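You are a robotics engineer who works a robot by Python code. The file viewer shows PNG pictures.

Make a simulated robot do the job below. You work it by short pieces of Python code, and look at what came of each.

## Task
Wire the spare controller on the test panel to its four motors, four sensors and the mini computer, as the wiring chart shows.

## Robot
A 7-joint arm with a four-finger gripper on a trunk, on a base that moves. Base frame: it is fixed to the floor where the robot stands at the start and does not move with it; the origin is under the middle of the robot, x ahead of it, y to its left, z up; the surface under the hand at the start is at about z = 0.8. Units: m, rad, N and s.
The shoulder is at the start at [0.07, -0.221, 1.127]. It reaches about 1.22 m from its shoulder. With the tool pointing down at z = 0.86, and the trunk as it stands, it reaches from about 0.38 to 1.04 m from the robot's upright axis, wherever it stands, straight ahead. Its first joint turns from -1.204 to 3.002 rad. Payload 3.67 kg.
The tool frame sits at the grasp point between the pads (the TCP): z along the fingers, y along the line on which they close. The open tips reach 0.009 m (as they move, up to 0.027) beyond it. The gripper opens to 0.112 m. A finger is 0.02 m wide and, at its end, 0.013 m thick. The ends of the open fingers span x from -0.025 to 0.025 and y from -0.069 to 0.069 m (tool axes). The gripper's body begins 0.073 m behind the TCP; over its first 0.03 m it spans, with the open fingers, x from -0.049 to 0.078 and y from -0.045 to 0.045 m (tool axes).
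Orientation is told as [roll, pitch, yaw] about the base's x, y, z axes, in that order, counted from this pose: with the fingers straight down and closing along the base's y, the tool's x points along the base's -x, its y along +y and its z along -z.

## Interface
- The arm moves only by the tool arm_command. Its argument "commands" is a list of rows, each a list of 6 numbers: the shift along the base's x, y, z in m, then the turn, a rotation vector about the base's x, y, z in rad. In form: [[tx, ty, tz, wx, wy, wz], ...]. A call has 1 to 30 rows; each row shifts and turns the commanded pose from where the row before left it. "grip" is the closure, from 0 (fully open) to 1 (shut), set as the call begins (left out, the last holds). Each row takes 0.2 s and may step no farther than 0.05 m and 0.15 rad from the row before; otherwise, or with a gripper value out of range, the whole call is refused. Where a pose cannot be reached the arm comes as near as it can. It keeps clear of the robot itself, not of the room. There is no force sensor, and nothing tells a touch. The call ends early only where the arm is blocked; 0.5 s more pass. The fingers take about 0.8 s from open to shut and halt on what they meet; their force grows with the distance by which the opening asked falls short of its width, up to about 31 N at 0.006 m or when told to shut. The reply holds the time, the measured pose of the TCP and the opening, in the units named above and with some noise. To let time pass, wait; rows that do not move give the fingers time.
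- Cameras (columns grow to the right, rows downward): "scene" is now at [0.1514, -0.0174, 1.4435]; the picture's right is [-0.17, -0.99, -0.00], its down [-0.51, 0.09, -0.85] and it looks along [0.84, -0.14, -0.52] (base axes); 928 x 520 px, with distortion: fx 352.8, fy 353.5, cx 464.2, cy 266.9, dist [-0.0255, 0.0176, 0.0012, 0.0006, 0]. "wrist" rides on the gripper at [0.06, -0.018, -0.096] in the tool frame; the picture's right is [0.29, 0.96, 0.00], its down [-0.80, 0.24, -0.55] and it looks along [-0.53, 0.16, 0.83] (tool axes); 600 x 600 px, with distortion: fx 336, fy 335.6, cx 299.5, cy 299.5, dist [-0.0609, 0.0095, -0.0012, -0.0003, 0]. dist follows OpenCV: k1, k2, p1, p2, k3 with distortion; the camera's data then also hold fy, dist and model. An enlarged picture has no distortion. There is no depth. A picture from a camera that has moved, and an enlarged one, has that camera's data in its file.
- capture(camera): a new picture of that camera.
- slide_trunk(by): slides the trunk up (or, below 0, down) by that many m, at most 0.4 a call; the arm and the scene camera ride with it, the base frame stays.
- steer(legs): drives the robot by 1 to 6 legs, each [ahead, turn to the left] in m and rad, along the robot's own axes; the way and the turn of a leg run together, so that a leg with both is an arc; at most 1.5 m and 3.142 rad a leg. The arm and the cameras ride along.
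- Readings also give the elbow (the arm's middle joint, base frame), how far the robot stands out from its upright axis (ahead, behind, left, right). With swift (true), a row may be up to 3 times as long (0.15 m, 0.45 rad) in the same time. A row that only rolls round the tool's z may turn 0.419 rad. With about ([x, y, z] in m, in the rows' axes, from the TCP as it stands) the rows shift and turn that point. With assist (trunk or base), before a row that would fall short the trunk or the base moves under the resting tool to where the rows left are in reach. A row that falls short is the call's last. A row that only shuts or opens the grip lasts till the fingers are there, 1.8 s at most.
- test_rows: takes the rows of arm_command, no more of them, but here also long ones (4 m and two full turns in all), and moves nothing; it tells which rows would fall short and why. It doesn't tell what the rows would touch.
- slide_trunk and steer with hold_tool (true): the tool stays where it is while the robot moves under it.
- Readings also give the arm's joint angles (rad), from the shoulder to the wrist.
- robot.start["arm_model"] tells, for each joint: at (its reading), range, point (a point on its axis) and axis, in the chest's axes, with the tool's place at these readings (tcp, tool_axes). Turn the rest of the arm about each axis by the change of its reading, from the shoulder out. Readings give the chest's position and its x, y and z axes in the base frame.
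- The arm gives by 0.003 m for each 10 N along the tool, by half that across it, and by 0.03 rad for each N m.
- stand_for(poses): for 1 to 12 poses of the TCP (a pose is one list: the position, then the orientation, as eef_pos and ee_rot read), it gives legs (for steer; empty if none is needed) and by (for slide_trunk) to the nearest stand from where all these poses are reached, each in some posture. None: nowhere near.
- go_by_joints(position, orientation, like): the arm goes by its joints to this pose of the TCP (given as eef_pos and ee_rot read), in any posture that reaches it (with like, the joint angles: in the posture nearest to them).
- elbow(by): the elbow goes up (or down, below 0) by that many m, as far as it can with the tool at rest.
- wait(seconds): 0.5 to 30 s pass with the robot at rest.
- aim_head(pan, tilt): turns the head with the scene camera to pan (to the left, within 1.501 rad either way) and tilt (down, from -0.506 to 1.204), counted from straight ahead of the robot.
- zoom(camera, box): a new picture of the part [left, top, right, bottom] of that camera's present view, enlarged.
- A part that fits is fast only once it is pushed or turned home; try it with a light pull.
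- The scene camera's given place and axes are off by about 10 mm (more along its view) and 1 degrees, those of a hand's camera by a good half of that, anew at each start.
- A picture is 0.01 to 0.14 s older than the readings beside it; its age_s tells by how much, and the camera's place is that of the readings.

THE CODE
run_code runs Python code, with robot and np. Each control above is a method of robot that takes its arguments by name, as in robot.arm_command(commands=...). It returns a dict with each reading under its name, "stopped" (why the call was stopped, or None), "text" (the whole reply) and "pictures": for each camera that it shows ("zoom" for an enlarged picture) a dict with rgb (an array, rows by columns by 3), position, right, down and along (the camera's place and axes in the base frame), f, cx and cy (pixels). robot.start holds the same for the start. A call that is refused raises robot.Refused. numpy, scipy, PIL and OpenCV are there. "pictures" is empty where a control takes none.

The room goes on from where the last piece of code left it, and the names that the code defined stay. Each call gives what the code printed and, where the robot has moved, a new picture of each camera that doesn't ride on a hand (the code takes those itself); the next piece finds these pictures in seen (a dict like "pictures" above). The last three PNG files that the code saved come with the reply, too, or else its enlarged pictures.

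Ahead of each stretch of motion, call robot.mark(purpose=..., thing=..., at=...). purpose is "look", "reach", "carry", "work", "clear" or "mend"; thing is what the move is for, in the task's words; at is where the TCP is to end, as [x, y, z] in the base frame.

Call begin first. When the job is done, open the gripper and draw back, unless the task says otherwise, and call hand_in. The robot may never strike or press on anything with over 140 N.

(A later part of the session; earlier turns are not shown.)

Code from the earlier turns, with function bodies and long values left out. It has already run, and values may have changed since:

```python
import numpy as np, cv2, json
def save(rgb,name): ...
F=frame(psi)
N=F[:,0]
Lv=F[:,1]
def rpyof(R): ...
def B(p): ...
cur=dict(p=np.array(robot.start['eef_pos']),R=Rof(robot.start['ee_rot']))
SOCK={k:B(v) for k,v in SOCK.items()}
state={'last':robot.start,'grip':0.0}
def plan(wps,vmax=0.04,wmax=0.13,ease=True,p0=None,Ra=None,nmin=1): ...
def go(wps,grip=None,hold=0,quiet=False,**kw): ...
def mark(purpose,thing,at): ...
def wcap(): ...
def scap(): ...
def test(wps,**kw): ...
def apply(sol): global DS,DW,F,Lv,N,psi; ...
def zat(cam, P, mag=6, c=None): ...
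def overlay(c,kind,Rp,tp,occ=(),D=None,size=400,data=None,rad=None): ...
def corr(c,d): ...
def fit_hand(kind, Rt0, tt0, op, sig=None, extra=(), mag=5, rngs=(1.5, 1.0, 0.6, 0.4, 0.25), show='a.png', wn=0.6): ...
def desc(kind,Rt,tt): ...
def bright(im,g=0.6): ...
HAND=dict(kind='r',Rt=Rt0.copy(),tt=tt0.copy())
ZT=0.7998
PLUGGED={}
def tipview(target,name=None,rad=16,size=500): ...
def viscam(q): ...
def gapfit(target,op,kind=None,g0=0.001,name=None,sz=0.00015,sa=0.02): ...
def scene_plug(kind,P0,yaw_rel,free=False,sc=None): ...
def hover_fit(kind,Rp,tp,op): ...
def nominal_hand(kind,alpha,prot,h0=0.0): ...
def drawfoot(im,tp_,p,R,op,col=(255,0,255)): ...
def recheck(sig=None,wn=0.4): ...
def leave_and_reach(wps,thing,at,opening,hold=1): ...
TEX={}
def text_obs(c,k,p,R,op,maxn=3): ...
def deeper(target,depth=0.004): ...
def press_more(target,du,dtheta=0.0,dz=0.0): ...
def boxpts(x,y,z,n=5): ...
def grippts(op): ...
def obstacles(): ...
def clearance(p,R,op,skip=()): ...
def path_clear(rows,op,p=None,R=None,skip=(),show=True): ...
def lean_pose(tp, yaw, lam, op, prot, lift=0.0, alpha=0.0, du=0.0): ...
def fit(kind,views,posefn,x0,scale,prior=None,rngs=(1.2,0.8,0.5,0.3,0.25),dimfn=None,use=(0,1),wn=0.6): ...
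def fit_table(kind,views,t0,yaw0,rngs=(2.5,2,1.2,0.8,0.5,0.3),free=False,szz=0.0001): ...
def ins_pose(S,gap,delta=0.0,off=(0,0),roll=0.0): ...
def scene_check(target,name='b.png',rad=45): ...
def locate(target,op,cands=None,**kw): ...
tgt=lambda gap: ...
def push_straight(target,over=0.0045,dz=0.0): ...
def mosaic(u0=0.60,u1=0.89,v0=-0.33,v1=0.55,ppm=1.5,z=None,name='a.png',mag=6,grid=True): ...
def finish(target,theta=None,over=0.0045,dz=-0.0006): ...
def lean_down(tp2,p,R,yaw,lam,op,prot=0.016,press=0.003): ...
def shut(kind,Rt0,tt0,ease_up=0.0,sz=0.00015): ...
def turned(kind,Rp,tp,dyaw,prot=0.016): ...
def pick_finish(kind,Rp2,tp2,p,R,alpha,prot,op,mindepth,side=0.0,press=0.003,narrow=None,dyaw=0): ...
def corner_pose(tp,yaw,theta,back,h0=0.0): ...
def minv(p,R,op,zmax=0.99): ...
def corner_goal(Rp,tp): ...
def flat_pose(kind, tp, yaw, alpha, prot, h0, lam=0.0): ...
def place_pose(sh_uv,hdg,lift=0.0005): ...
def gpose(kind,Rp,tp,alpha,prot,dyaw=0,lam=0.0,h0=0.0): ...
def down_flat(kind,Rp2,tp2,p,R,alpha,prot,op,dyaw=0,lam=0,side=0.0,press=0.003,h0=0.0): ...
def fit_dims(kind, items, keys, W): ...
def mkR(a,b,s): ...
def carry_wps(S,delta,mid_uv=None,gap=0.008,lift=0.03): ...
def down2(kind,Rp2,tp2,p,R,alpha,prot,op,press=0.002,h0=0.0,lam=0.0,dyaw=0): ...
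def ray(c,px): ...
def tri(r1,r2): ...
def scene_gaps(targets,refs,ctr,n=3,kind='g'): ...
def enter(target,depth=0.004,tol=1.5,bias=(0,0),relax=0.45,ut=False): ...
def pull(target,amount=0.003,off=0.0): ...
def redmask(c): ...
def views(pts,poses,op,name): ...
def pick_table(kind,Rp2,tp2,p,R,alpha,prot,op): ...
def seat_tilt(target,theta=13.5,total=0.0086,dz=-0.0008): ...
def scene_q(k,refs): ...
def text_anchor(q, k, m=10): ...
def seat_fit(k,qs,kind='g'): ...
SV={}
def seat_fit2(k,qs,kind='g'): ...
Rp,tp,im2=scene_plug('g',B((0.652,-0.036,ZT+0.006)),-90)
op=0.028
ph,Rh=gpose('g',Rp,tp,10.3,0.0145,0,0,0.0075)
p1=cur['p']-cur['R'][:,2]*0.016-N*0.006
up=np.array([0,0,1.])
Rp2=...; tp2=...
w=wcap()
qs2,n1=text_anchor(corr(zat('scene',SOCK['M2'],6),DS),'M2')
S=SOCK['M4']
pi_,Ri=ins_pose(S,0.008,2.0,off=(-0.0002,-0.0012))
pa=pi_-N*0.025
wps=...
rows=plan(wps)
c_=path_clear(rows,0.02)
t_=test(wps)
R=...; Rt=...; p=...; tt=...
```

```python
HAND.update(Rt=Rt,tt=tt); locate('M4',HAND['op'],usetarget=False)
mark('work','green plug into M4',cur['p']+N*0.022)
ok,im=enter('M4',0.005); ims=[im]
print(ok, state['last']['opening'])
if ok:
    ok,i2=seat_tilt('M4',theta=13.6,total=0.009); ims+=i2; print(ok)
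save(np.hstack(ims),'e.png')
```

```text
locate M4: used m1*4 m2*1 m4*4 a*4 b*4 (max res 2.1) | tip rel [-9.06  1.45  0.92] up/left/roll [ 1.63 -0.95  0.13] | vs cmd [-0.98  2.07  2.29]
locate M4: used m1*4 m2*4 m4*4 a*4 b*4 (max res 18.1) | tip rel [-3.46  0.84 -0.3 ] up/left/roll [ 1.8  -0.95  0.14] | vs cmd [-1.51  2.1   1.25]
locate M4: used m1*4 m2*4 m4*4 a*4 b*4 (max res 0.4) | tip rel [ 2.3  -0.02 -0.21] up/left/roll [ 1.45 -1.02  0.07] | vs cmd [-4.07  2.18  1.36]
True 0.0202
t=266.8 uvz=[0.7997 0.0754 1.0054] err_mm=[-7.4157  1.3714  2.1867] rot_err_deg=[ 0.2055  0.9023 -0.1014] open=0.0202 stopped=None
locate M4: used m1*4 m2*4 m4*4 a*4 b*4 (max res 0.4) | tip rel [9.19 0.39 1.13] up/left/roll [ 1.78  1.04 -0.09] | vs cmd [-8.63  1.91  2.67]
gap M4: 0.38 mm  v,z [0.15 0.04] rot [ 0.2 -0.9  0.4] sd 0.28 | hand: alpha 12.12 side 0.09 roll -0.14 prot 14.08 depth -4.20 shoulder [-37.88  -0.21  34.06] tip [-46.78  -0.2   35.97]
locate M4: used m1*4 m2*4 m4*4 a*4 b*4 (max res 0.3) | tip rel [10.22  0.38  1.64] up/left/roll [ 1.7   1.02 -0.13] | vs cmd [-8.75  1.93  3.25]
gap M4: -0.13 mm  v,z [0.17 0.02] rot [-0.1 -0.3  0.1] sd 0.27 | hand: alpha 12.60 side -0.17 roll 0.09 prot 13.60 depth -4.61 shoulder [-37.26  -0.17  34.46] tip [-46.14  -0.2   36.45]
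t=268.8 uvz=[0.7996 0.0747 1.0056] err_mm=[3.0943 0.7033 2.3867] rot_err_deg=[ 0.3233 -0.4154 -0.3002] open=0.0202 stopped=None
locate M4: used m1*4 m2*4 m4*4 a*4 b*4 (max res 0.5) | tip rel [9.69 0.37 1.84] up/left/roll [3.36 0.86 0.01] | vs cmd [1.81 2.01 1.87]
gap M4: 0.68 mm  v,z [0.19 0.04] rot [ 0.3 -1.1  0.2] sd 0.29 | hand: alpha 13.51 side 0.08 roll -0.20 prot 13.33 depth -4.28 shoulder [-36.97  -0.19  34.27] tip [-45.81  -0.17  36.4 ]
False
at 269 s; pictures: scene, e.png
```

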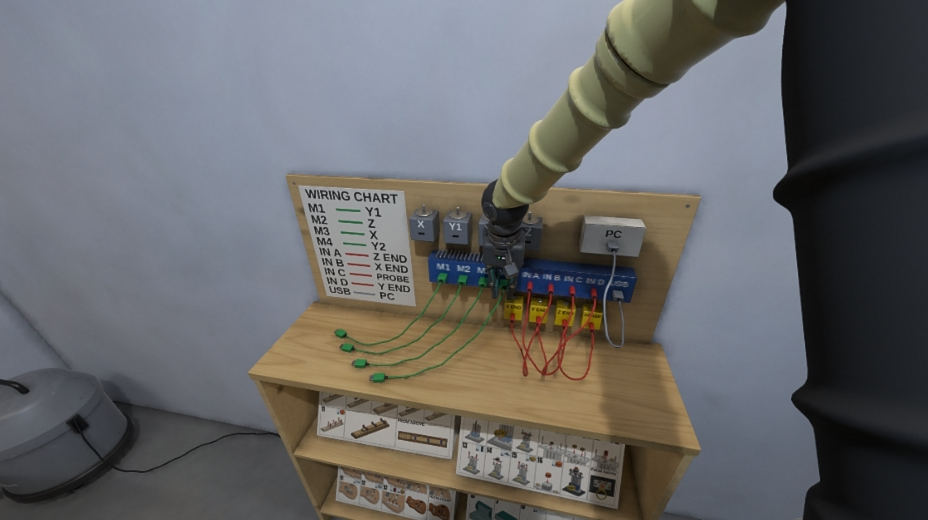

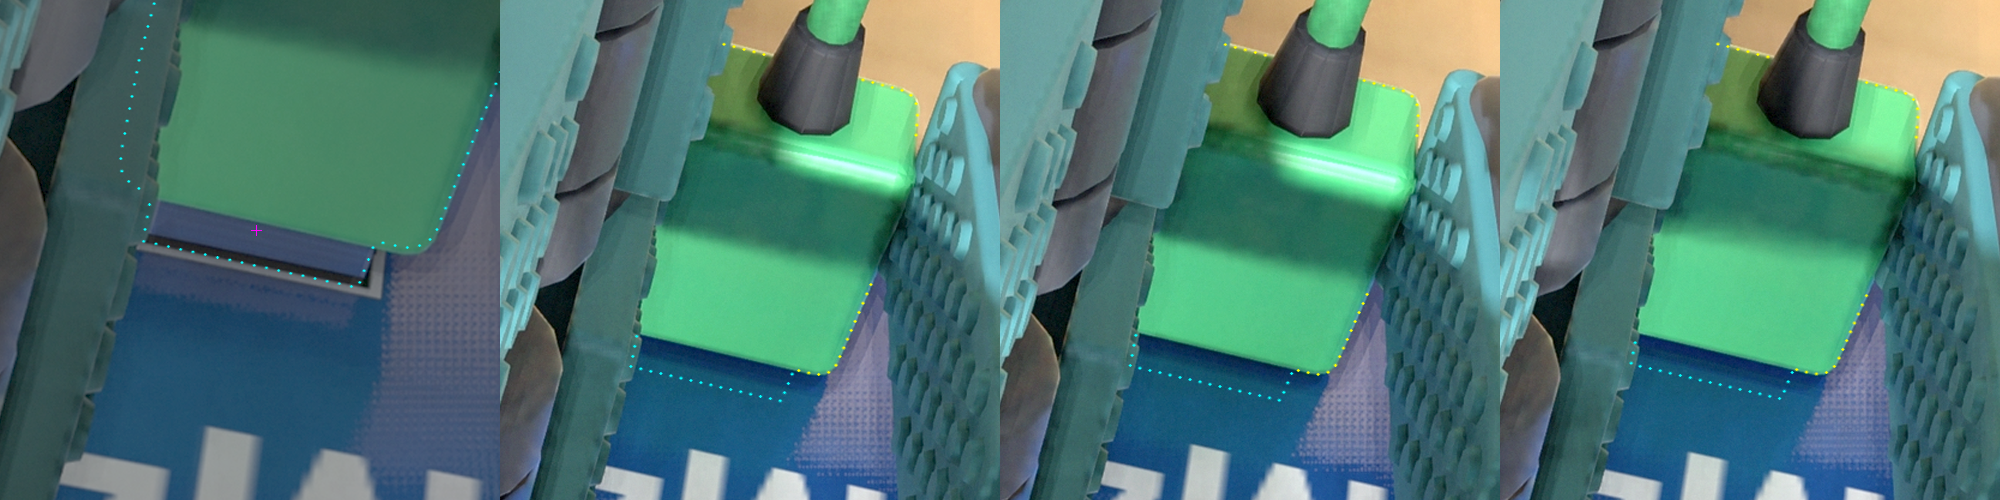

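```python
PLUGGED['M4']='g4R'
L=state['loc']; ims=[]
for k in ('M2','M1'):
    qs,n1=text_anchor(corr(zat('scene',SOCK[k],6),DS),k); qw0=viscam(zat('wrist',SOCK[k]+np.array([0,0,0.008])-N*0.008,5,L['c'])); qw,n2=text_anchor(qw0,k); print(n1,n2)
    if qs is None: qs=SV['M2s'] if k=='M2' else SV['M1'][0]
    ims+=seat_fit2(k,[(qs,()),(qw or qw0,())]); SV[k+'b']=(qs,qw or qw0)
save(np.hstack(ims),'e.png')
```

```text
34 8
M2 gap 0.55 v,z [-0.12  0.26] rot [-1.4 -2.7 -0.1] sd [0.14 0.14 0.13]
31 31
M1 gap 0.49 v,z [0.11 0.32] rot [-1.8 -1.1 -0.2] sd [0.12 0.16 0.11]
at 269 s; pictures: e.png
```

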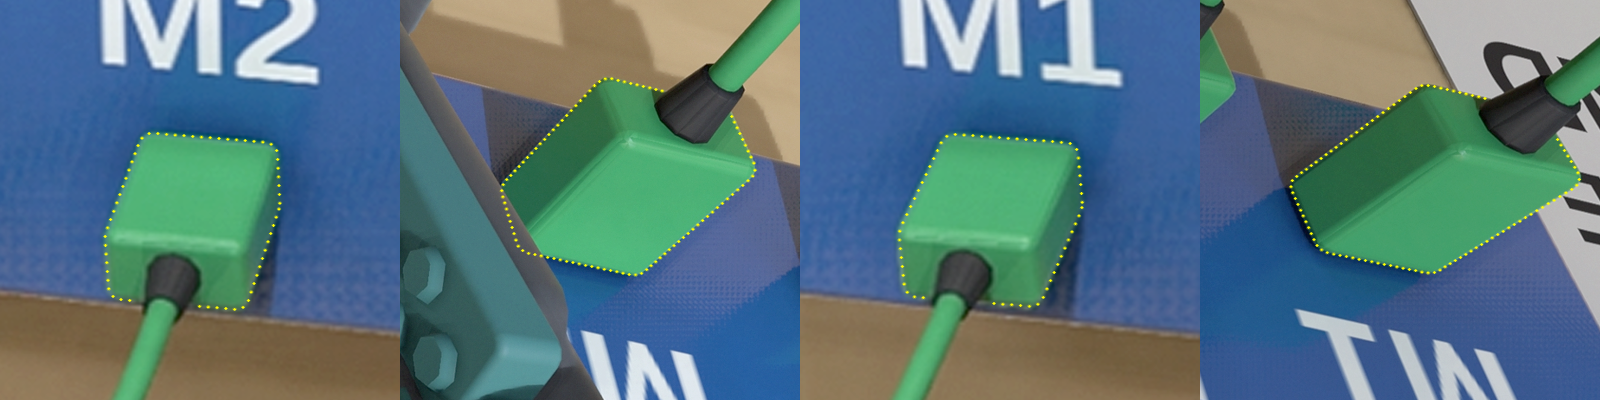

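```python
im,tp_=mosaic(0.60,0.89,0.05,0.58,2.2,name=None)
PL={}; ims=[]
for k,(u,v,h) in dict(g1=(0.774,0.505,72),g2=(0.727,0.465,87),g3=(0.684,0.405,96),g4=(0.645,0.33,95)).items():
    Rp,tp,im2=scene_plug('g',B((u,v,ZT+0.006)),h); PL[k]=(Rp,tp); ims.append(im2)
    drawfoot(im,tp_,*gpose('g',Rp,tp,0,0.010,0,0,0.003),0.028)
save(im,'a.png'); save(np.hstack(ims),'b.png')
print({k:len(TEX[k][1]) for k in('X','Y1','Y2','Z')})
```

```text
plug shoulder [0.7764 0.5145 0.8058] yaw 69.3
plug shoulder [0.7276 0.4721 0.8058] yaw 85.0
plug shoulder [0.6812 0.415  0.8058] yaw 96.0
plug shoulder [0.647  0.353  0.8058] yaw 104.3
{'X': 22, 'Y1': 33, 'Y2': 35, 'Z': 28}
at 269 s; pictures: a.png, b.png
```

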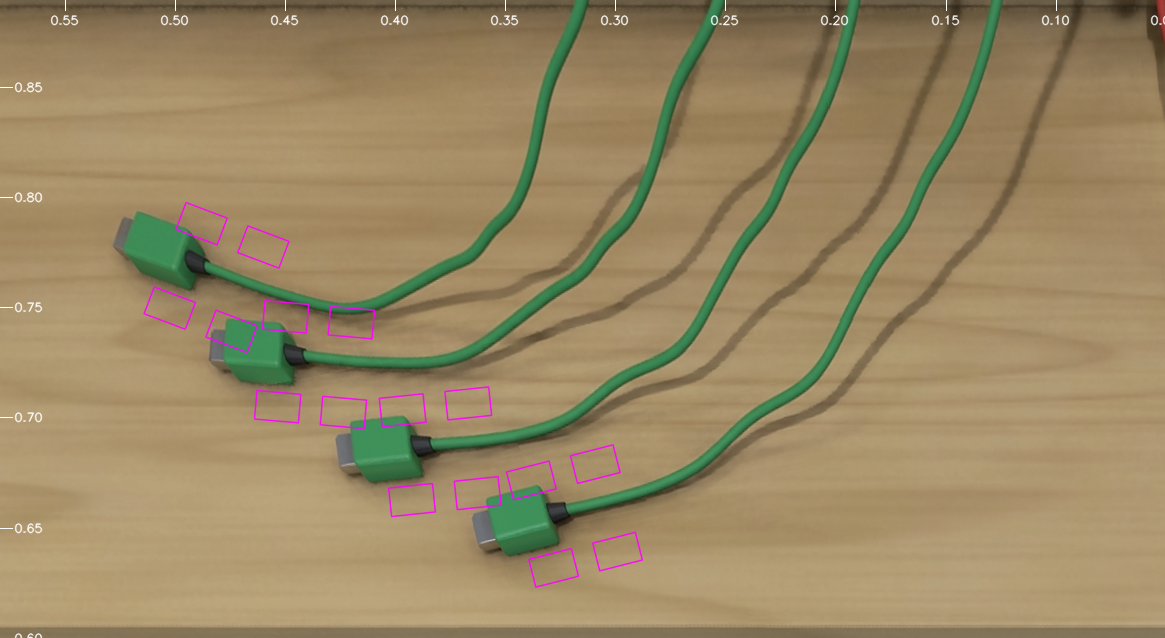

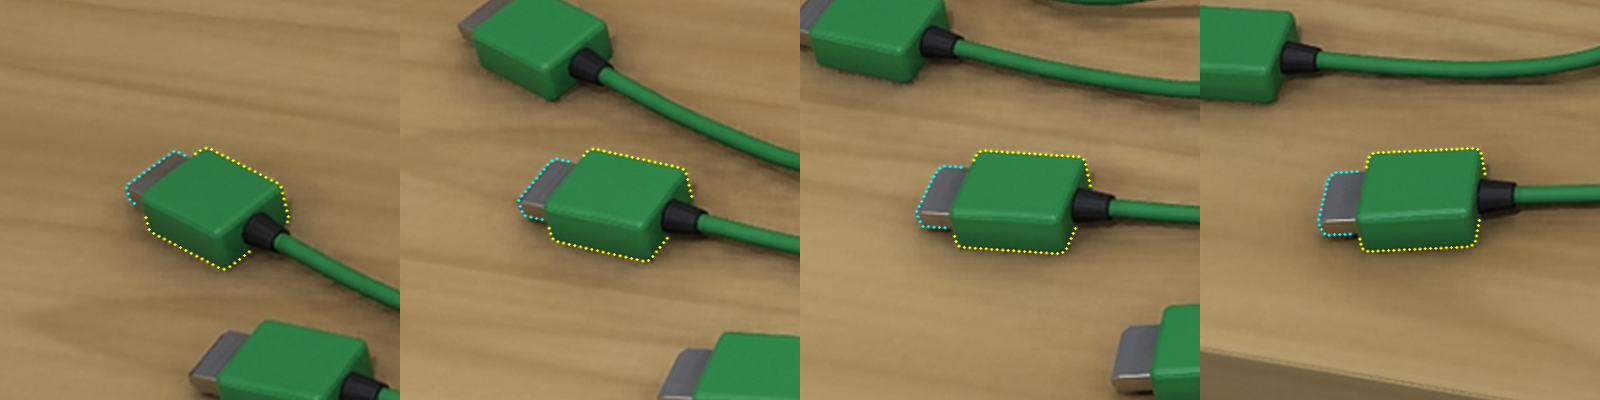

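```python
op=0.028
Rp,tp=PL['g4']
ph,Rh=gpose('g',Rp,tp,0,0.0105,0,0,0.0135)
p1=cur['p']-cur['R'][:,2]*0.016-N*0.006
wps=[(p1,cur['R'],0.009),
     (B((0.735,0.095,1.035)),mkR(cur['R'],Rh,0.1),0.028),
     (B((0.655,0.24,0.985)),mkR(cur['R'],Rh,0.68),0.04),
     (ph+up*0.045,Rh,0.035),(ph,Rh,0.016)]
rows=plan(wps); print(len(rows)); c_=path_clear(rows,op,skip=('plugM4',)); t_=test(wps); print(t_)
if c_>0.003 and 'every' in t_:
    mark('clear','green plug in M4',p1)
    leave_and_reach(wps,'free plug of the M4 cable',ph-up*0.0105,op)
    Rp2,tp2,p,R,im=hover_fit('g',Rp,tp,op)
    w=wcap()
    save(np.hstack([cv2.resize(bright(w['rgb'],0.7),(600,600)),cv2.resize(im,(600,600))]),'e.png')
```

```text
21
min clearance 5.6 mm bump-Z at row 0/21; end 88.6 camera-plugM1
every row is in reach
t=274.3 uvz=[0.6547 0.3188 0.84  ] err_mm=[-1.0866  0.1207 -0.3   ] rot_err_deg=[ 0.0414  0.0697 -0.0156] open=0.0278 stopped=None
hover: shift vs scene [ 1.1 -0.3 -0.1] alpha 0.06 side 0.75 roll 0.02 prot 8.16 depth -7.30 shoulder [-33.17  -1.67  34.31] tip [-42.27  -1.55  34.32]
at 274 s; pictures: scene, e.png
```

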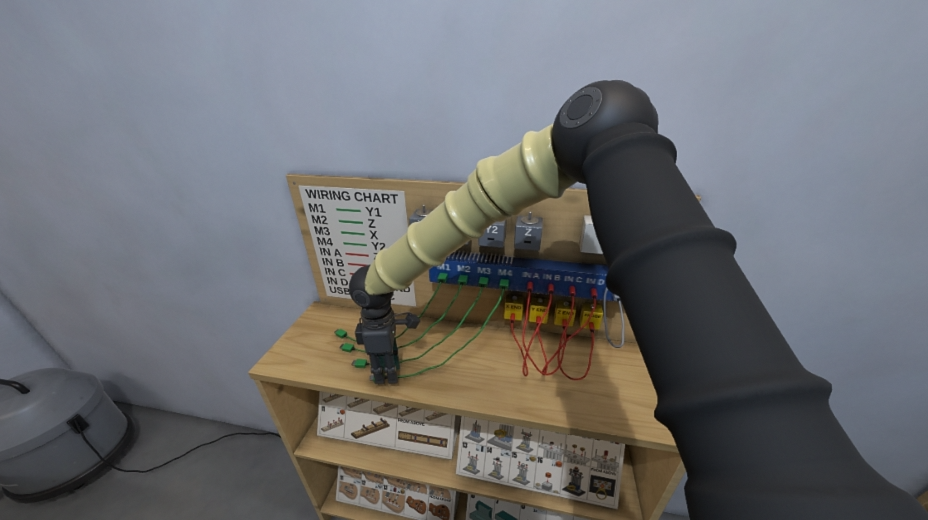

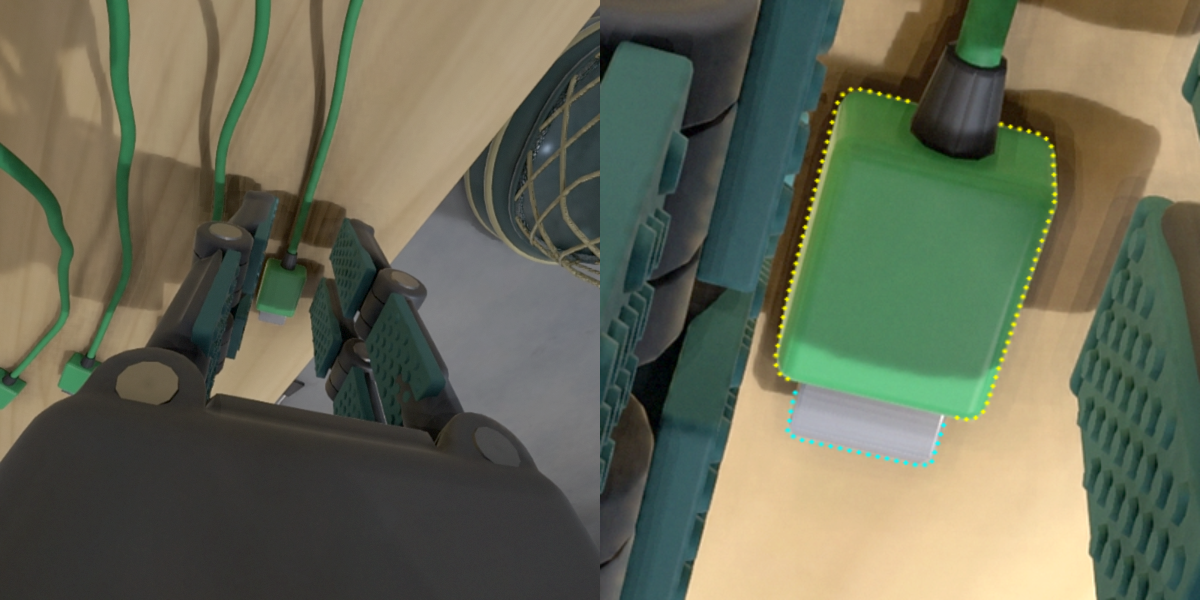

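```python
def pick_free(kind,Rp2,tp2,p,R,prot,op,h0=0.003,alpha=0.0):
    Rt0,tt0,he,hc,im1=down2(kind,Rp2,tp2,p,R,alpha,prot,op,press=0.0005,h0=h0)
    ims=[im1]; pr=(tt0-np.array([-.025,0,.027]))@Rt0[:,0]; okk=False; h=(he+hc)/2
    if h<0.0062 and 0.0065<pr<0.015 and abs(tt0[1])<0.0028:
        Rn,tn=nominal_hand(kind,np.degrees(np.arctan2(Rt0[2,0],-Rt0[0,0])),pr,h)
        ims.append(shut(kind,Rn,tn,sz=0.0003)); okk=True
    save(np.hstack(ims),'e.png'); return okk
print(pick_free('g',Rp2,tp2,p,R,0.0105,op))
```

```text
t=275.3 uvz=[0.6586 0.3168 0.8296] err_mm=[ 0.1479 -0.0654  0.3   ] rot_err_deg=[-0.0979  0.1525 -0.0158] open=0.0278 stopped=None
hover: shift vs scene [-0.4  0.6  0. ] alpha 0.19 side 0.33 roll 0.19 prot 11.10 depth 3.04 shoulder [-36.1    1.34  24.  ] tip [-45.2    1.39  24.03]
corner by eef 2.8 by cam 2.8 | free alpha 0.69 side 0.32 roll 0.70 prot 11.41 depth 2.60 shoulder [-36.43   1.48  24.56] tip [-45.53   1.54  24.67]
t=275.8 uvz=[0.6587 0.3171 0.8305] err_mm=[0.261  0.1938 1.2   ] rot_err_deg=[-0.0979  0.1525 -0.0158] open=0.0198 stopped=None
held: alpha 1.06 side -0.15 roll 0.73 prot 10.86 depth 2.57 shoulder [-35.91  -0.51  24.63] tip [-45.01  -0.54  24.8 ]
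True
at 276 s; pictures: scene, e.png
```

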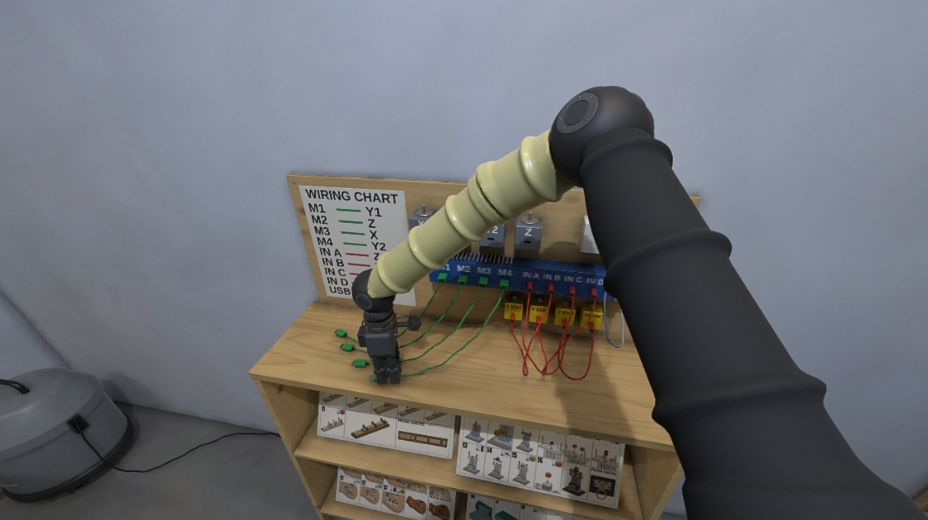

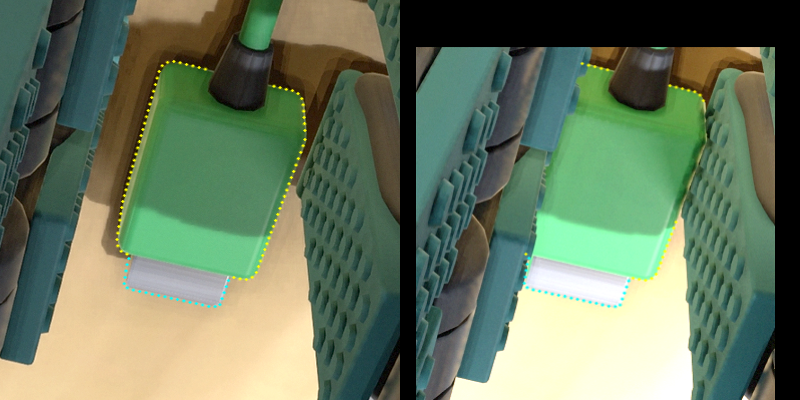

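```python
S=SOCK['Y2']
pi_,Ri=ins_pose(S,0.008,0.3,off=(-0.0005,-0.0005)); pa=pi_-N*0.025; print(pa@F,np.degrees(rpyof(Ri)))
wps=[(cur['p']+up*0.028,mkR(cur['R'],Ri,0.02),0.018),
     (B((0.64,0.26,0.955)),mkR(cur['R'],Ri,0.38),0.035),
     (B((0.665,0.15,1.085)),mkR(cur['R'],Ri,0.84),0.04),(pa,Ri,0.03),(pi_,Ri,0.01)]
rows=plan(wps); print(len(rows)); c_=path_clear(rows,0.02); t_=test(wps); print(t_)
state['m']=32; state['maxn']=12
if c_>0.003 and 'every' in t_:
    mark('carry','M4 cable\'s plug to motor Y2',pi_)
    go(wps,hold=1)
    locate('Y2',HAND['op'],usetarget=False,verbose=True)
    w=wcap()
    save(np.hstack([cv2.resize(bright(w['rgb'],0.7),(600,600)),cv2.resize(tipview('Y2'),(600,600))]),'e.png')
```

```text
[0.7503 0.11   1.1207] [  0.7287  -1.3608 -21.2798]
20
min clearance 27.9 mm fingers-Y2 at row 19/20; end 27.9 fingers-Y2
every row is in reach
t=280.1 uvz=[0.7754 0.1115 1.1199] err_mm=[ 0.0822  1.4767 -0.7709] rot_err_deg=[ 0.1876  0.158  -0.03  ] open=0.0198 stopped=None
X 1.0 [ 0.   -6.02  3.63]
X 1.0 [ 0.   -5.98  3.63]
X 0.99 [ 0.   -5.82  3.87]
X 0.99 [ 0.   -5.82  3.87]
X 0.99 [-0.   -5.98  3.69]
X 0.99 [-0.   -5.99  3.63]
X 0.99 [-0.   -5.98  3.65]
X 0.99 [-0.   -5.81  3.87]
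X 0.99 [-0.   -5.79  3.87]
X 0.99 [-0.   -5.81  3.87]
X 0.99 [-0.   -6.    3.62]
X 0.99 [ 0.   -6.01  3.58]
sock X 0.82 [ 0.  -5.   4.3]
Y2 0.99 [ 0.   -0.61  3.75]
Y2 0.99 [ 0.   -0.24  3.63]
Y2 0.99 [-0.   -0.28  3.62]
Y2 0.99 [ 0.   -0.29  3.73]
Y2 0.99 [-0.   -0.57  3.42]
Y2 0.99 [-0.   -0.22  3.66]
Y2 0.99 [-0.   -0.35  3.25]
Y2 0.99 [-0.   -0.57  3.5 ]
Y2 0.99 [-0.   -0.52  3.75]
Y2 0.99 [ 0.   -0.62  3.41]
Y2 0.98 [-0.   -0.53  3.75]
Y2 0.98 [0.   0.11 3.25]
Z 0.99 [-0.    2.13  3.56]
Z 0.99 [0.   2.12 3.58]
Z 0.99 [0.   2.11 3.55]
Z 0.99 [-0.    2.12  3.54]
Z 0.99 [-0.    2.41  3.2 ]
Z 0.99 [-0.    2.14  3.54]
Z 0.99 [-0.    2.6   3.54]
Z 0.99 [0.   2.13 3.54]
Z 0.99 [0.   2.61 3.07]
Z 0.99 [-0.    2.6   3.54]
Z 0.99 [-0.    2.6   3.54]
Z 0.99 [0.   2.35 3.42]
sock Z 0.93 [0.  2.3 3.9]
locate Y2: used x*12 X*1 y2*12 z*12 Z*1 (max res 4.0) | tip rel [-11.14   1.46   0.95] up/left/roll [ 0.13 -0.08  0.24] | vs cmd [-3.07  1.93  1.59]
at 280 s; pictures: scene, e.png
```

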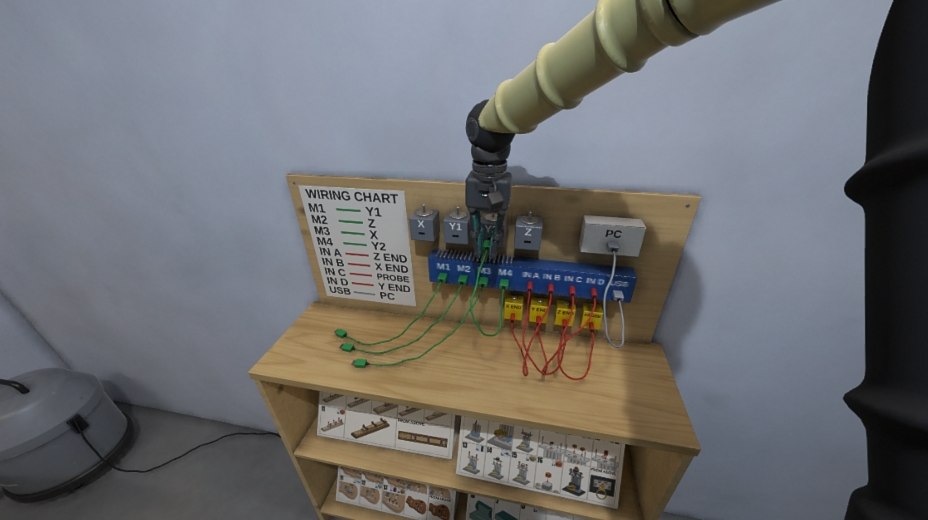

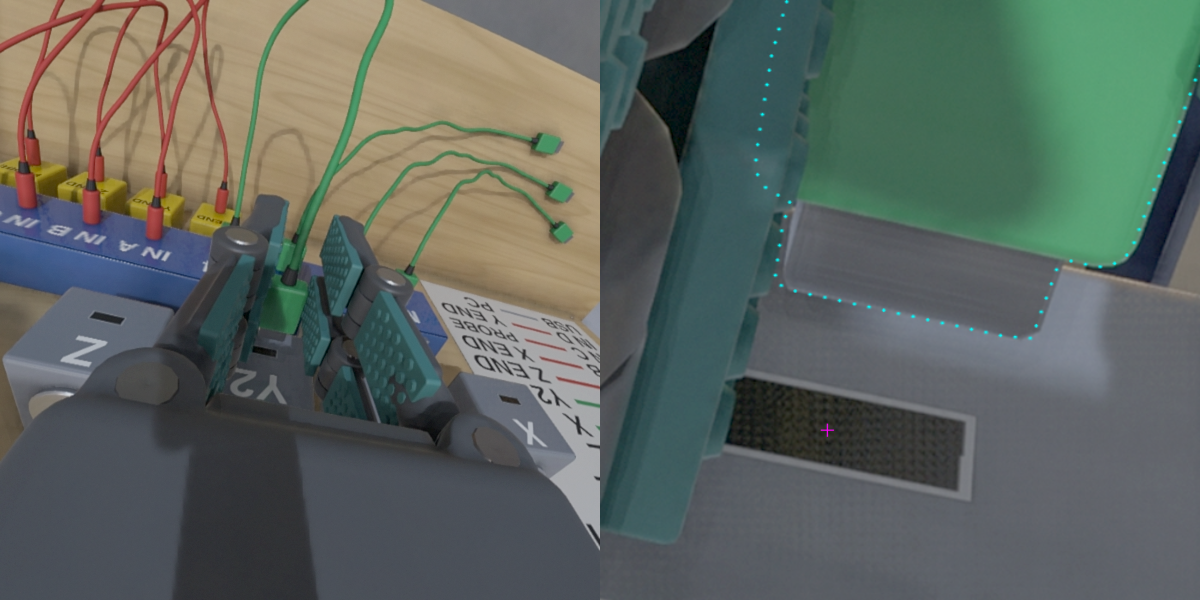

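```python
C0=corr(scap(),DS)['position']
SOCK0={k:v.copy() for k,v in SOCK.items()}
for k in ('X','Y1','Y2','Z','PC'):
    d=SOCK0[k]-C0; SOCK[k]=SOCK0[k]+d/(d@N)*(0.0028 if k!='PC' else 0.0023)
print({k:(SOCK[k]@F*1000).round(1) for k in ('X','Y1','Y2','Z','PC')})
state['m']=24; state['off0']=[0.0008,0.0003]
locate('Y2',HAND['op'],usetarget=False)
mark('work','green plug into motor Y2',cur['p']+N*0.022)
ok,im=enter('Y2',0.005); ims=[im]
print(ok, state['last']['opening'])
g,im2=gapfit('Y2',HAND['op'],g0=0.0091-state['loc']['rel'][0]/1000); ims.append(im2)
save(np.hstack(ims),'e.png')
```

```text
{'X': array([ 831.7,  270.9, 1096. ]), 'Y1': array([ 831.7,  190.8, 1096. ]), 'Y2': array([ 831.7,  110.8, 1096. ]), 'Z': array([ 831.7,   30.8, 1096. ]), 'PC': array([ 842.7, -144. , 1101.4])}
locate Y2: used x*12 X*1 y2*12 z*12 Z*1 (max res 2.7) | tip rel [-11.65   1.38   1.41] up/left/roll [ 0.14 -0.11  0.23] | vs cmd [-0.79  2.22  0.62]
locate Y2: used x*12 X*1 y2*12 z*12 Z*1 (max res 2.7) | tip rel [-2.59 -0.56  0.83] up/left/roll [ 0.17 -0.08  0.21] | vs cmd [-0.39  1.01  1.29]
locate Y2: used x*12 X*1 y2*12 z*12 Z*1 (max res 2.9) | tip rel [ 2.5  -0.25  0.8 ] up/left/roll [ 0.14 -0.07  0.21] | vs cmd [-2.88  0.76  2.1 ]
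True 0.0198
gap Y2: 5.97 mm  v,z [0.08 0.03] rot [ 0.4 -0.5  0.1] sd 0.19 | hand: alpha 0.65 side -0.01 roll 0.51 prot 11.50 depth 1.74 shoulder [-36.52  -0.21  25.39] tip [-45.62  -0.21  25.5 ]
at 282 s; pictures: scene, e.png
```

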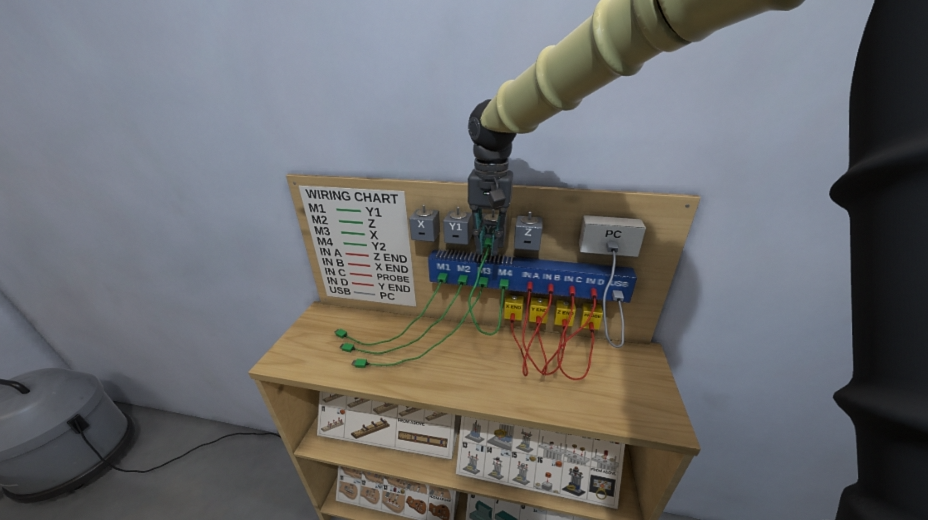

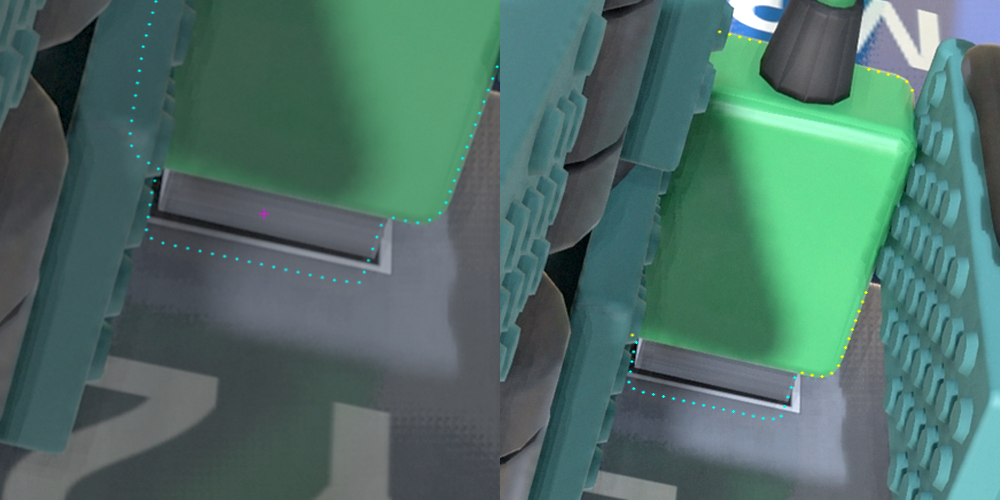

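```python
def seat_straight(target,g,total=0.0082):
    L=state['loc']; d0=-(L['p']-cur['p'])@N
    go([(cur['p']+N*(g+total-d0),cur['R'],0.0028)],hold=2,ease=False)
    locate(target,HAND['op'],usetarget=False); g,im=gapfit(target,HAND['op']); ims=[im]
    if abs(state['last']['opening']-HAND['op'])>0.0015: print('GRIP CHANGED'); return False,ims
    if 0.0004<=g<0.002:
        g,im=press_more(target,g+0.0008); ims.append(im)
    if g<0.0004:
        g2,im=pull(target,0.003); ims.append(im); return g2<0.0007,ims
    return False,ims
ok,ims=seat_straight('Y2',g); print(ok)
save(np.hstack(ims),'e.png')
```

```text
t=283.5 uvz=[0.7963 0.11   1.1212] err_mm=[-6.5801  0.1868  2.6359] rot_err_deg=[ 0.1289  1.1891 -0.0898] open=0.0198 stopped=None
locate Y2: used x*12 X*1 y2*11 z*12 Z*1 (max res 2.8) | tip rel [ 7.92 -0.1   0.91] up/left/roll [-0.75 -0.14  0.03] | vs cmd [-8.38  1.03  2.92]
gap Y2: 0.37 mm  v,z [0.22 0.04] rot [ 0.3 -0.4 -0.2] sd 0.19 | hand: alpha -0.11 side -0.20 roll 0.47 prot 11.72 depth 1.35 shoulder [-36.71  -0.22  25.62] tip [-45.81  -0.25  25.6 ]
t=284.8 uvz=[0.794  0.1091 1.1199] err_mm=[ 2.4757 -0.726   1.3359] rot_err_deg=[ 0.3029 -0.3578 -0.1407] open=0.0198 stopped=None
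locate Y2: used x*12 X*1 y2*12 z*12 Z*1 (max res 3.0) | tip rel [ 7.74 -0.08  1.  ] up/left/roll [ 0.65 -0.14  0.23] | vs cmd [2.23 0.97 1.9 ]
gap Y2: 0.78 mm  v,z [0.19 0.04] rot [ 0.4 -0.6 -0.3] sd 0.20 | hand: alpha 1.15 side -0.33 roll 0.60 prot 11.43 depth 1.72 shoulder [-36.46  -0.28  25.5 ] tip [-45.56  -0.33  25.69]
False
at 285 s; pictures: scene, e.png
```

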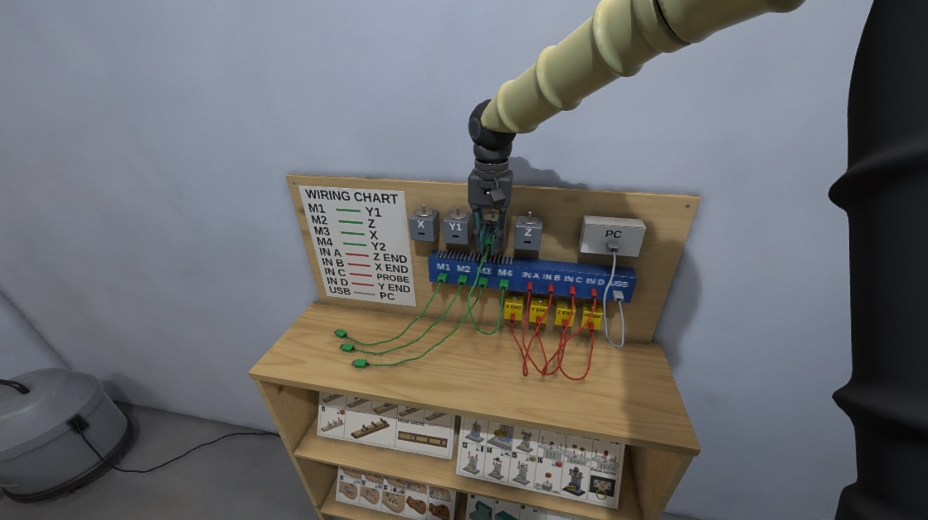

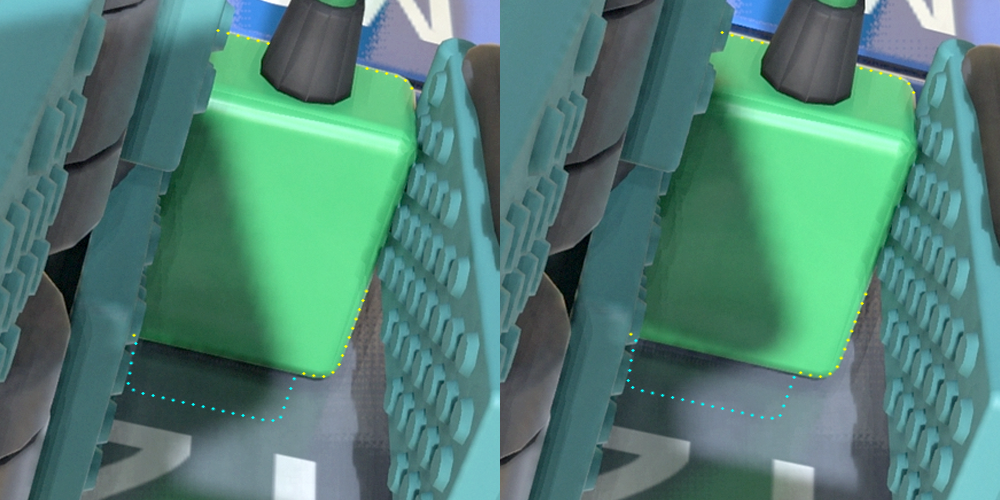

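```python
mark('work','plug in Y2, press home',cur['p'])
L=state['loc']; d0=-(L['p']-cur['p'])@N
go([(cur['p']+N*(0.0113-d0),cur['R'],0.004)],hold=2,ease=False)
locate('Y2',HAND['op'],usetarget=False); g,im=gapfit('Y2',HAND['op'])
save(im,'e.png')
```

```text
t=286.1 uvz=[0.797  0.1105 1.1207] err_mm=[-8.0572  0.6651  2.1359] rot_err_deg=[-0.0425  1.3034 -0.1493] open=0.0198 stopped=None
locate Y2: used x*12 X*1 y2*8 z*12 Z*1 (max res 3.1) | tip rel [ 8.99 -0.04  0.75] up/left/roll [-1.   -0.16 -0.05] | vs cmd [-9.35  1.14  2.96]
gap Y2: 0.30 mm  v,z [0.26 0.04] rot [ 0.2 -0.3 -0.5] sd 0.18 | hand: alpha -0.23 side -0.46 roll 0.45 prot 10.72 depth 1.45 shoulder [-35.71  -0.25  25.5 ] tip [-44.81  -0.32  25.47]
at 286 s; pictures: scene, e.png
```

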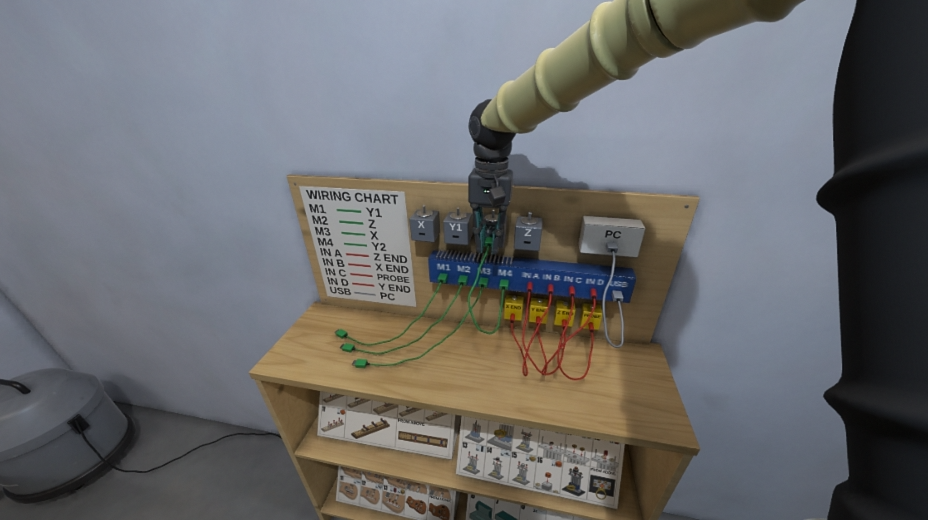

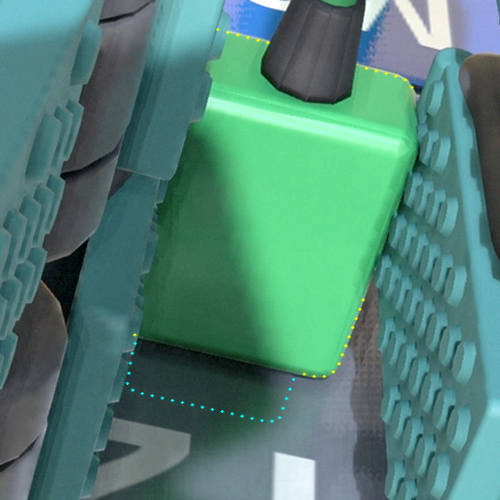

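```python
PLUGGED['Y2']='g4L'
im,tp_=mosaic(0.60,0.89,0.05,0.58,2.2,name=None)
Rp,tp,im2=scene_plug('g',B((0.7265,0.46,ZT+0.006)),85)
op=0.027
drawfoot(im,tp_,*gpose('g',Rp,tp,0,0.010,0,0,0.003),op); save(im,'a.png')
ph,Rh=gpose('g',Rp,tp,0,0.0105,0,0,0.0145)
mark('clear','green plug in motor Y2',cur['p']-N*0.013+up*0.018)
go([(cur['p']-N*0.0088,cur['R'],0.005)],hold=0,ease=False,quiet=True)
p1=cur['p']-cur['R'][:,2]*0.018-N*0.004
wps=[(p1,cur['R'],0.009),
     (B((0.76,0.15,1.155)),mkR(cur['R'],Rh,0.08),0.03),
     (B((0.715,0.36,1.04)),mkR(cur['R'],Rh,0.68),0.045),
     (ph+up*0.05,Rh,0.04),(ph,Rh,0.016)]
rows=plan(wps); print(len(rows)); c_=path_clear(rows,op,skip=('plugY2',)); t_=test(wps); print(t_)
if c_>0.003 and 'every' in t_:
    leave_and_reach(wps,'free plug of the M2 cable',ph-up*0.0105,op)
    Rp2,tp2,p,R,im=hover_fit('g',Rp,tp,op)
    w=wcap()
    save(np.hstack([cv2.resize(bright(w['rgb'],0.7),(600,600)),cv2.resize(im,(600,600))]),'e.png')
```

```text
plug shoulder [0.7275 0.472  0.8058] yaw 85.1
20
min clearance 10.0 mm fingers-Y2 at row 0/20; end 108.7 wrist-board
every row is in reach
t=292.2 uvz=[0.7264 0.437  0.8416] err_mm=[1.9228 0.3856 0.3   ] rot_err_deg=[0.062  0.0521 0.0195] open=0.0268 stopped=None
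hover: shift vs scene [-0.4  0.6  0. ] alpha 0.10 side 0.63 roll 0.20 prot 9.17 depth -9.51 shoulder [-34.15   0.23  36.52] tip [-43.25   0.33  36.54]
at 292 s; pictures: scene, a.png, e.png
```

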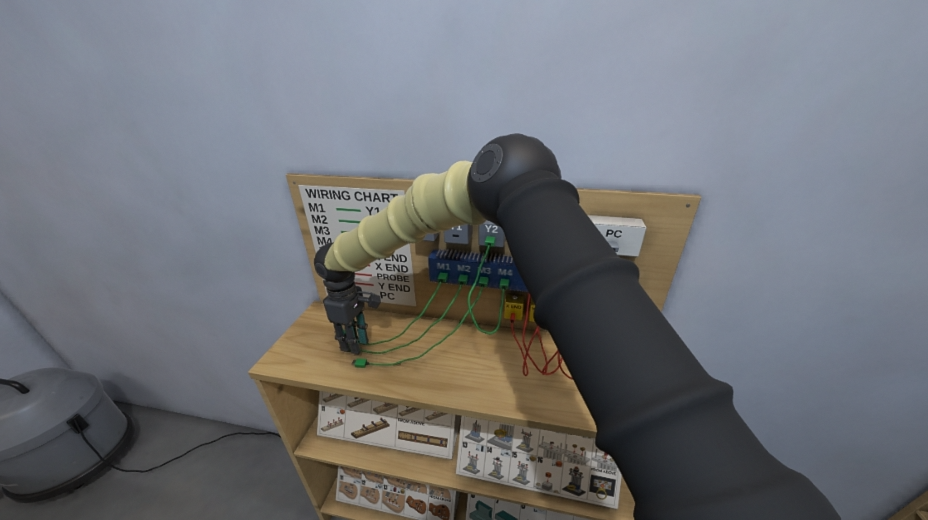

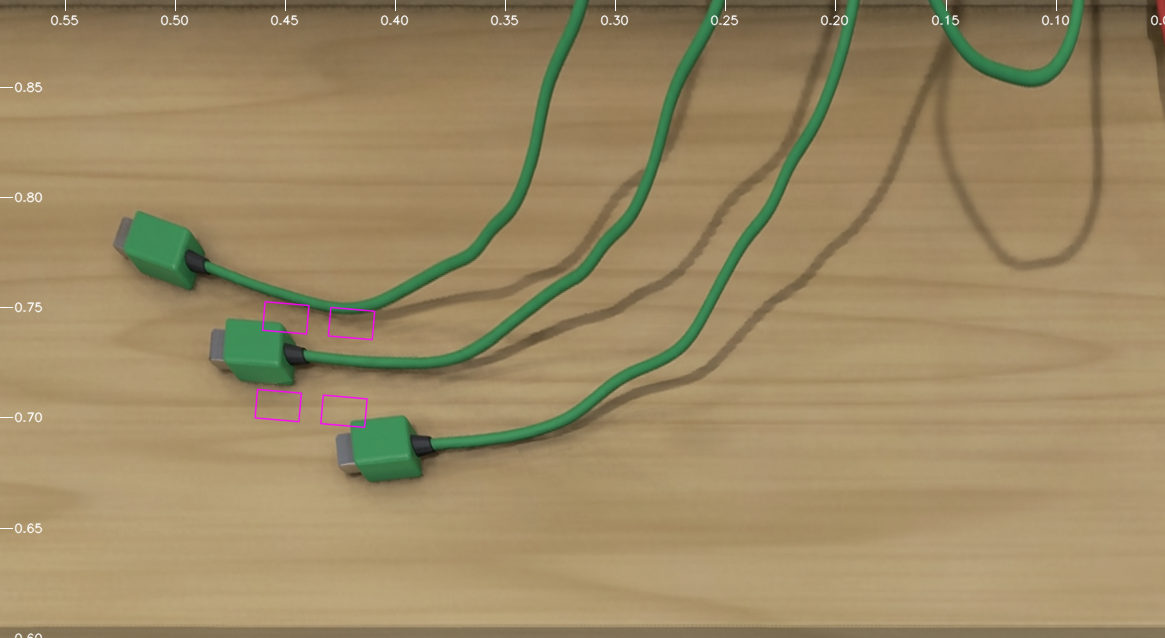

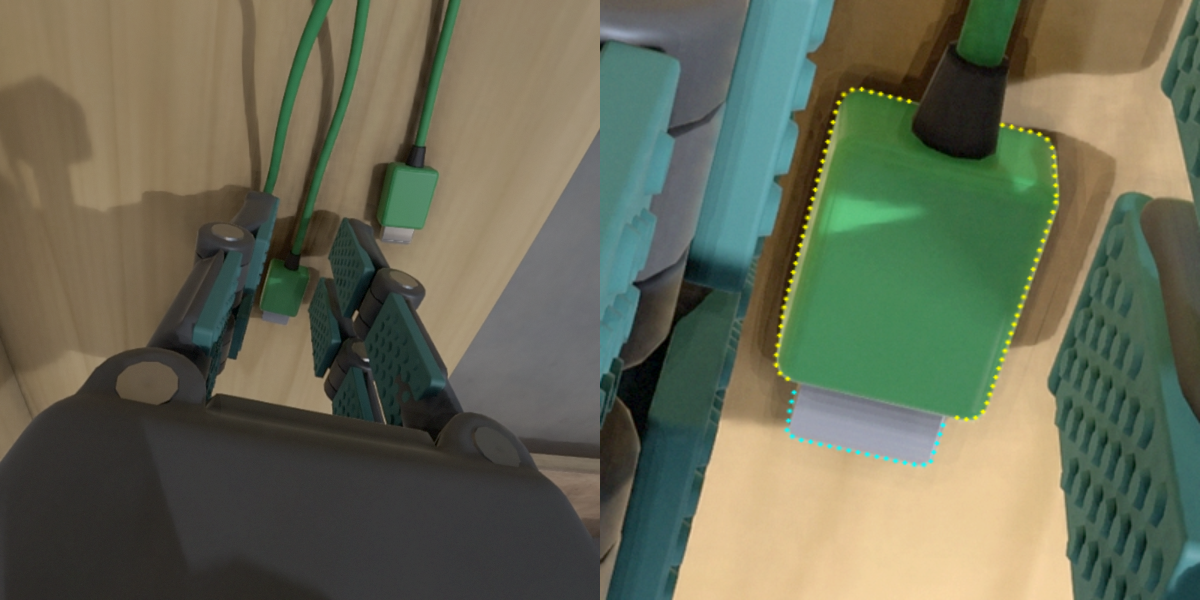

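```python
print(pick_free('g',Rp2,tp2,p,R,0.0105,op,h0=0.0042))
w=wcap(); save(cv2.resize(bright(w['rgb'],0.7),(600,600)),'a.png')
```

```text
t=293.5 uvz=[0.7252 0.4353 0.8315] err_mm=[0.7705 0.0635 1.    ] rot_err_deg=[ 0.0099  0.1142 -0.0378] open=0.0271 stopped=None
hover: shift vs scene [ 0.8 -0.5 -0. ] alpha 0.02 side 0.60 roll 0.17 prot 11.14 depth 1.12 shoulder [-36.14  -0.78  25.88] tip [-45.24  -0.69  25.88]
corner by eef 4.7 by cam 4.9 | free alpha 0.68 side 0.42 roll 0.81 prot 10.94 depth 1.46 shoulder [-35.97  -0.83  25.66] tip [-45.06  -0.76  25.76]
t=294.1 uvz=[0.7256 0.4352 0.8316] err_mm=[ 1.1593 -0.1062  1.1   ] rot_err_deg=[ 0.0571 -0.0049  0.0768] open=0.0199 stopped=None
held: alpha 0.41 side 0.11 roll 0.36 prot 11.42 depth 1.17 shoulder [-36.43  -0.29  25.91] tip [-45.53  -0.27  25.97]
True
at 294 s; pictures: scene, e.png, a.png
```

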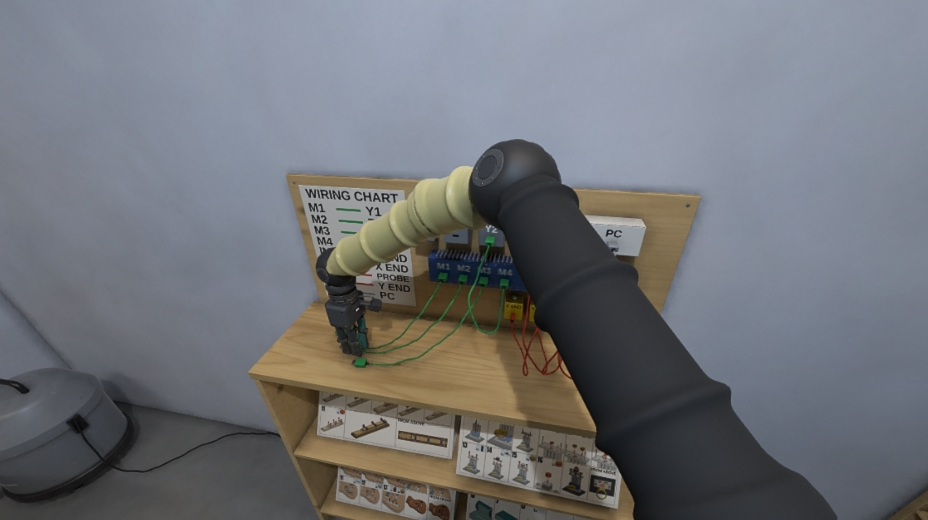

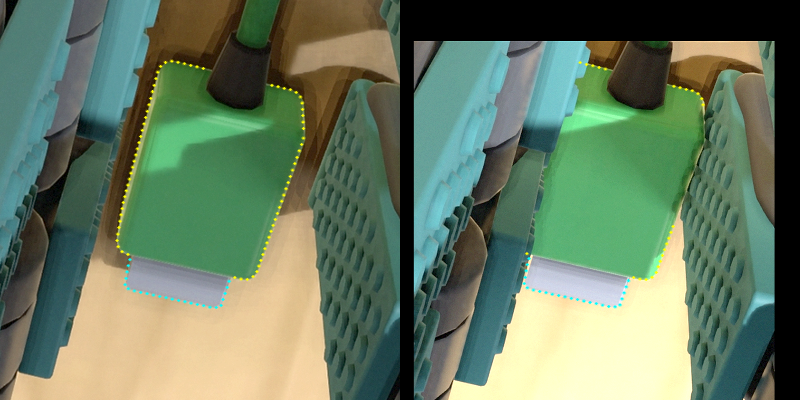

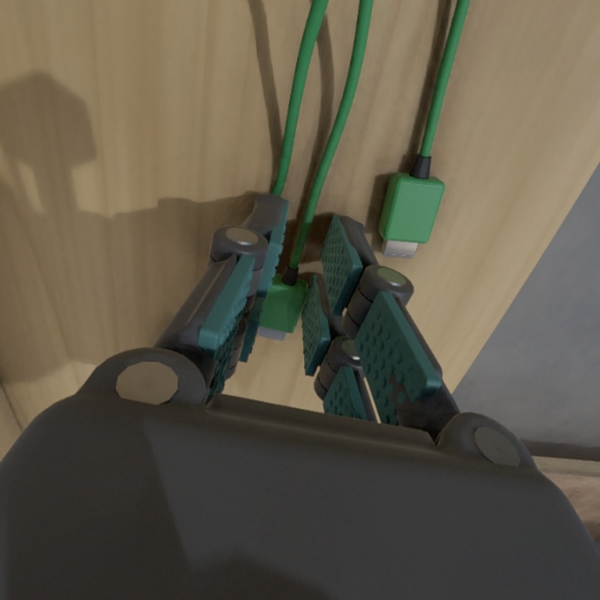

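```python
S=SOCK['Z']
pi_,Ri=ins_pose(S,0.008,0.3,off=(-0.0008,-0.0008)); pa=pi_-N*0.025; print(pa@F,np.degrees(rpyof(Ri)))
wps=[(cur['p']+up*0.028,mkR(cur['R'],Ri,0.02),0.018),
     (B((0.685,0.37,0.96)),mkR(cur['R'],Ri,0.35),0.035),
     (B((0.65,0.19,1.095)),mkR(cur['R'],Ri,0.82),0.045),(B((0.68,0.05,1.128)),Ri,0.04),(pa,Ri,0.028),(pi_,Ri,0.01)]
rows=plan(wps); print(len(rows)); c_=path_clear(rows,0.02); t_=test(wps); print(t_)
if c_>0.003 and 'every' in t_:
    mark('carry','M2 cable\'s plug to motor Z',pi_)
    go(wps,hold=1)
    locate('Z',HAND['op'],usetarget=False)
    w=wcap()
    save(np.hstack([cv2.resize(bright(w['rgb'],0.7),(600,600)),cv2.resize(tipview('Z'),(600,600))]),'e.png')
```

```text
[0.7529 0.0302 1.1206] [  0.3606  -0.7122 -21.5292]
21
min clearance 28.5 mm fingers-Z at row 20/21; end 28.5 fingers-Z
every row is in reach
t=298.8 uvz=[0.7791 0.0305 1.1195] err_mm=[ 1.1937  0.2926 -1.1287] rot_err_deg=[ 0.0977 -0.0328  0.0445] open=0.0199 stopped=None
locate Z: used y1*12 Y1*1 z*12 (max res 1.8) | tip rel [-7.14  0.77 -0.65] up/left/roll [0.54 0.15 0.17] | vs cmd [ 0.75  1.37 -0.04]
at 299 s; pictures: scene, e.png
```

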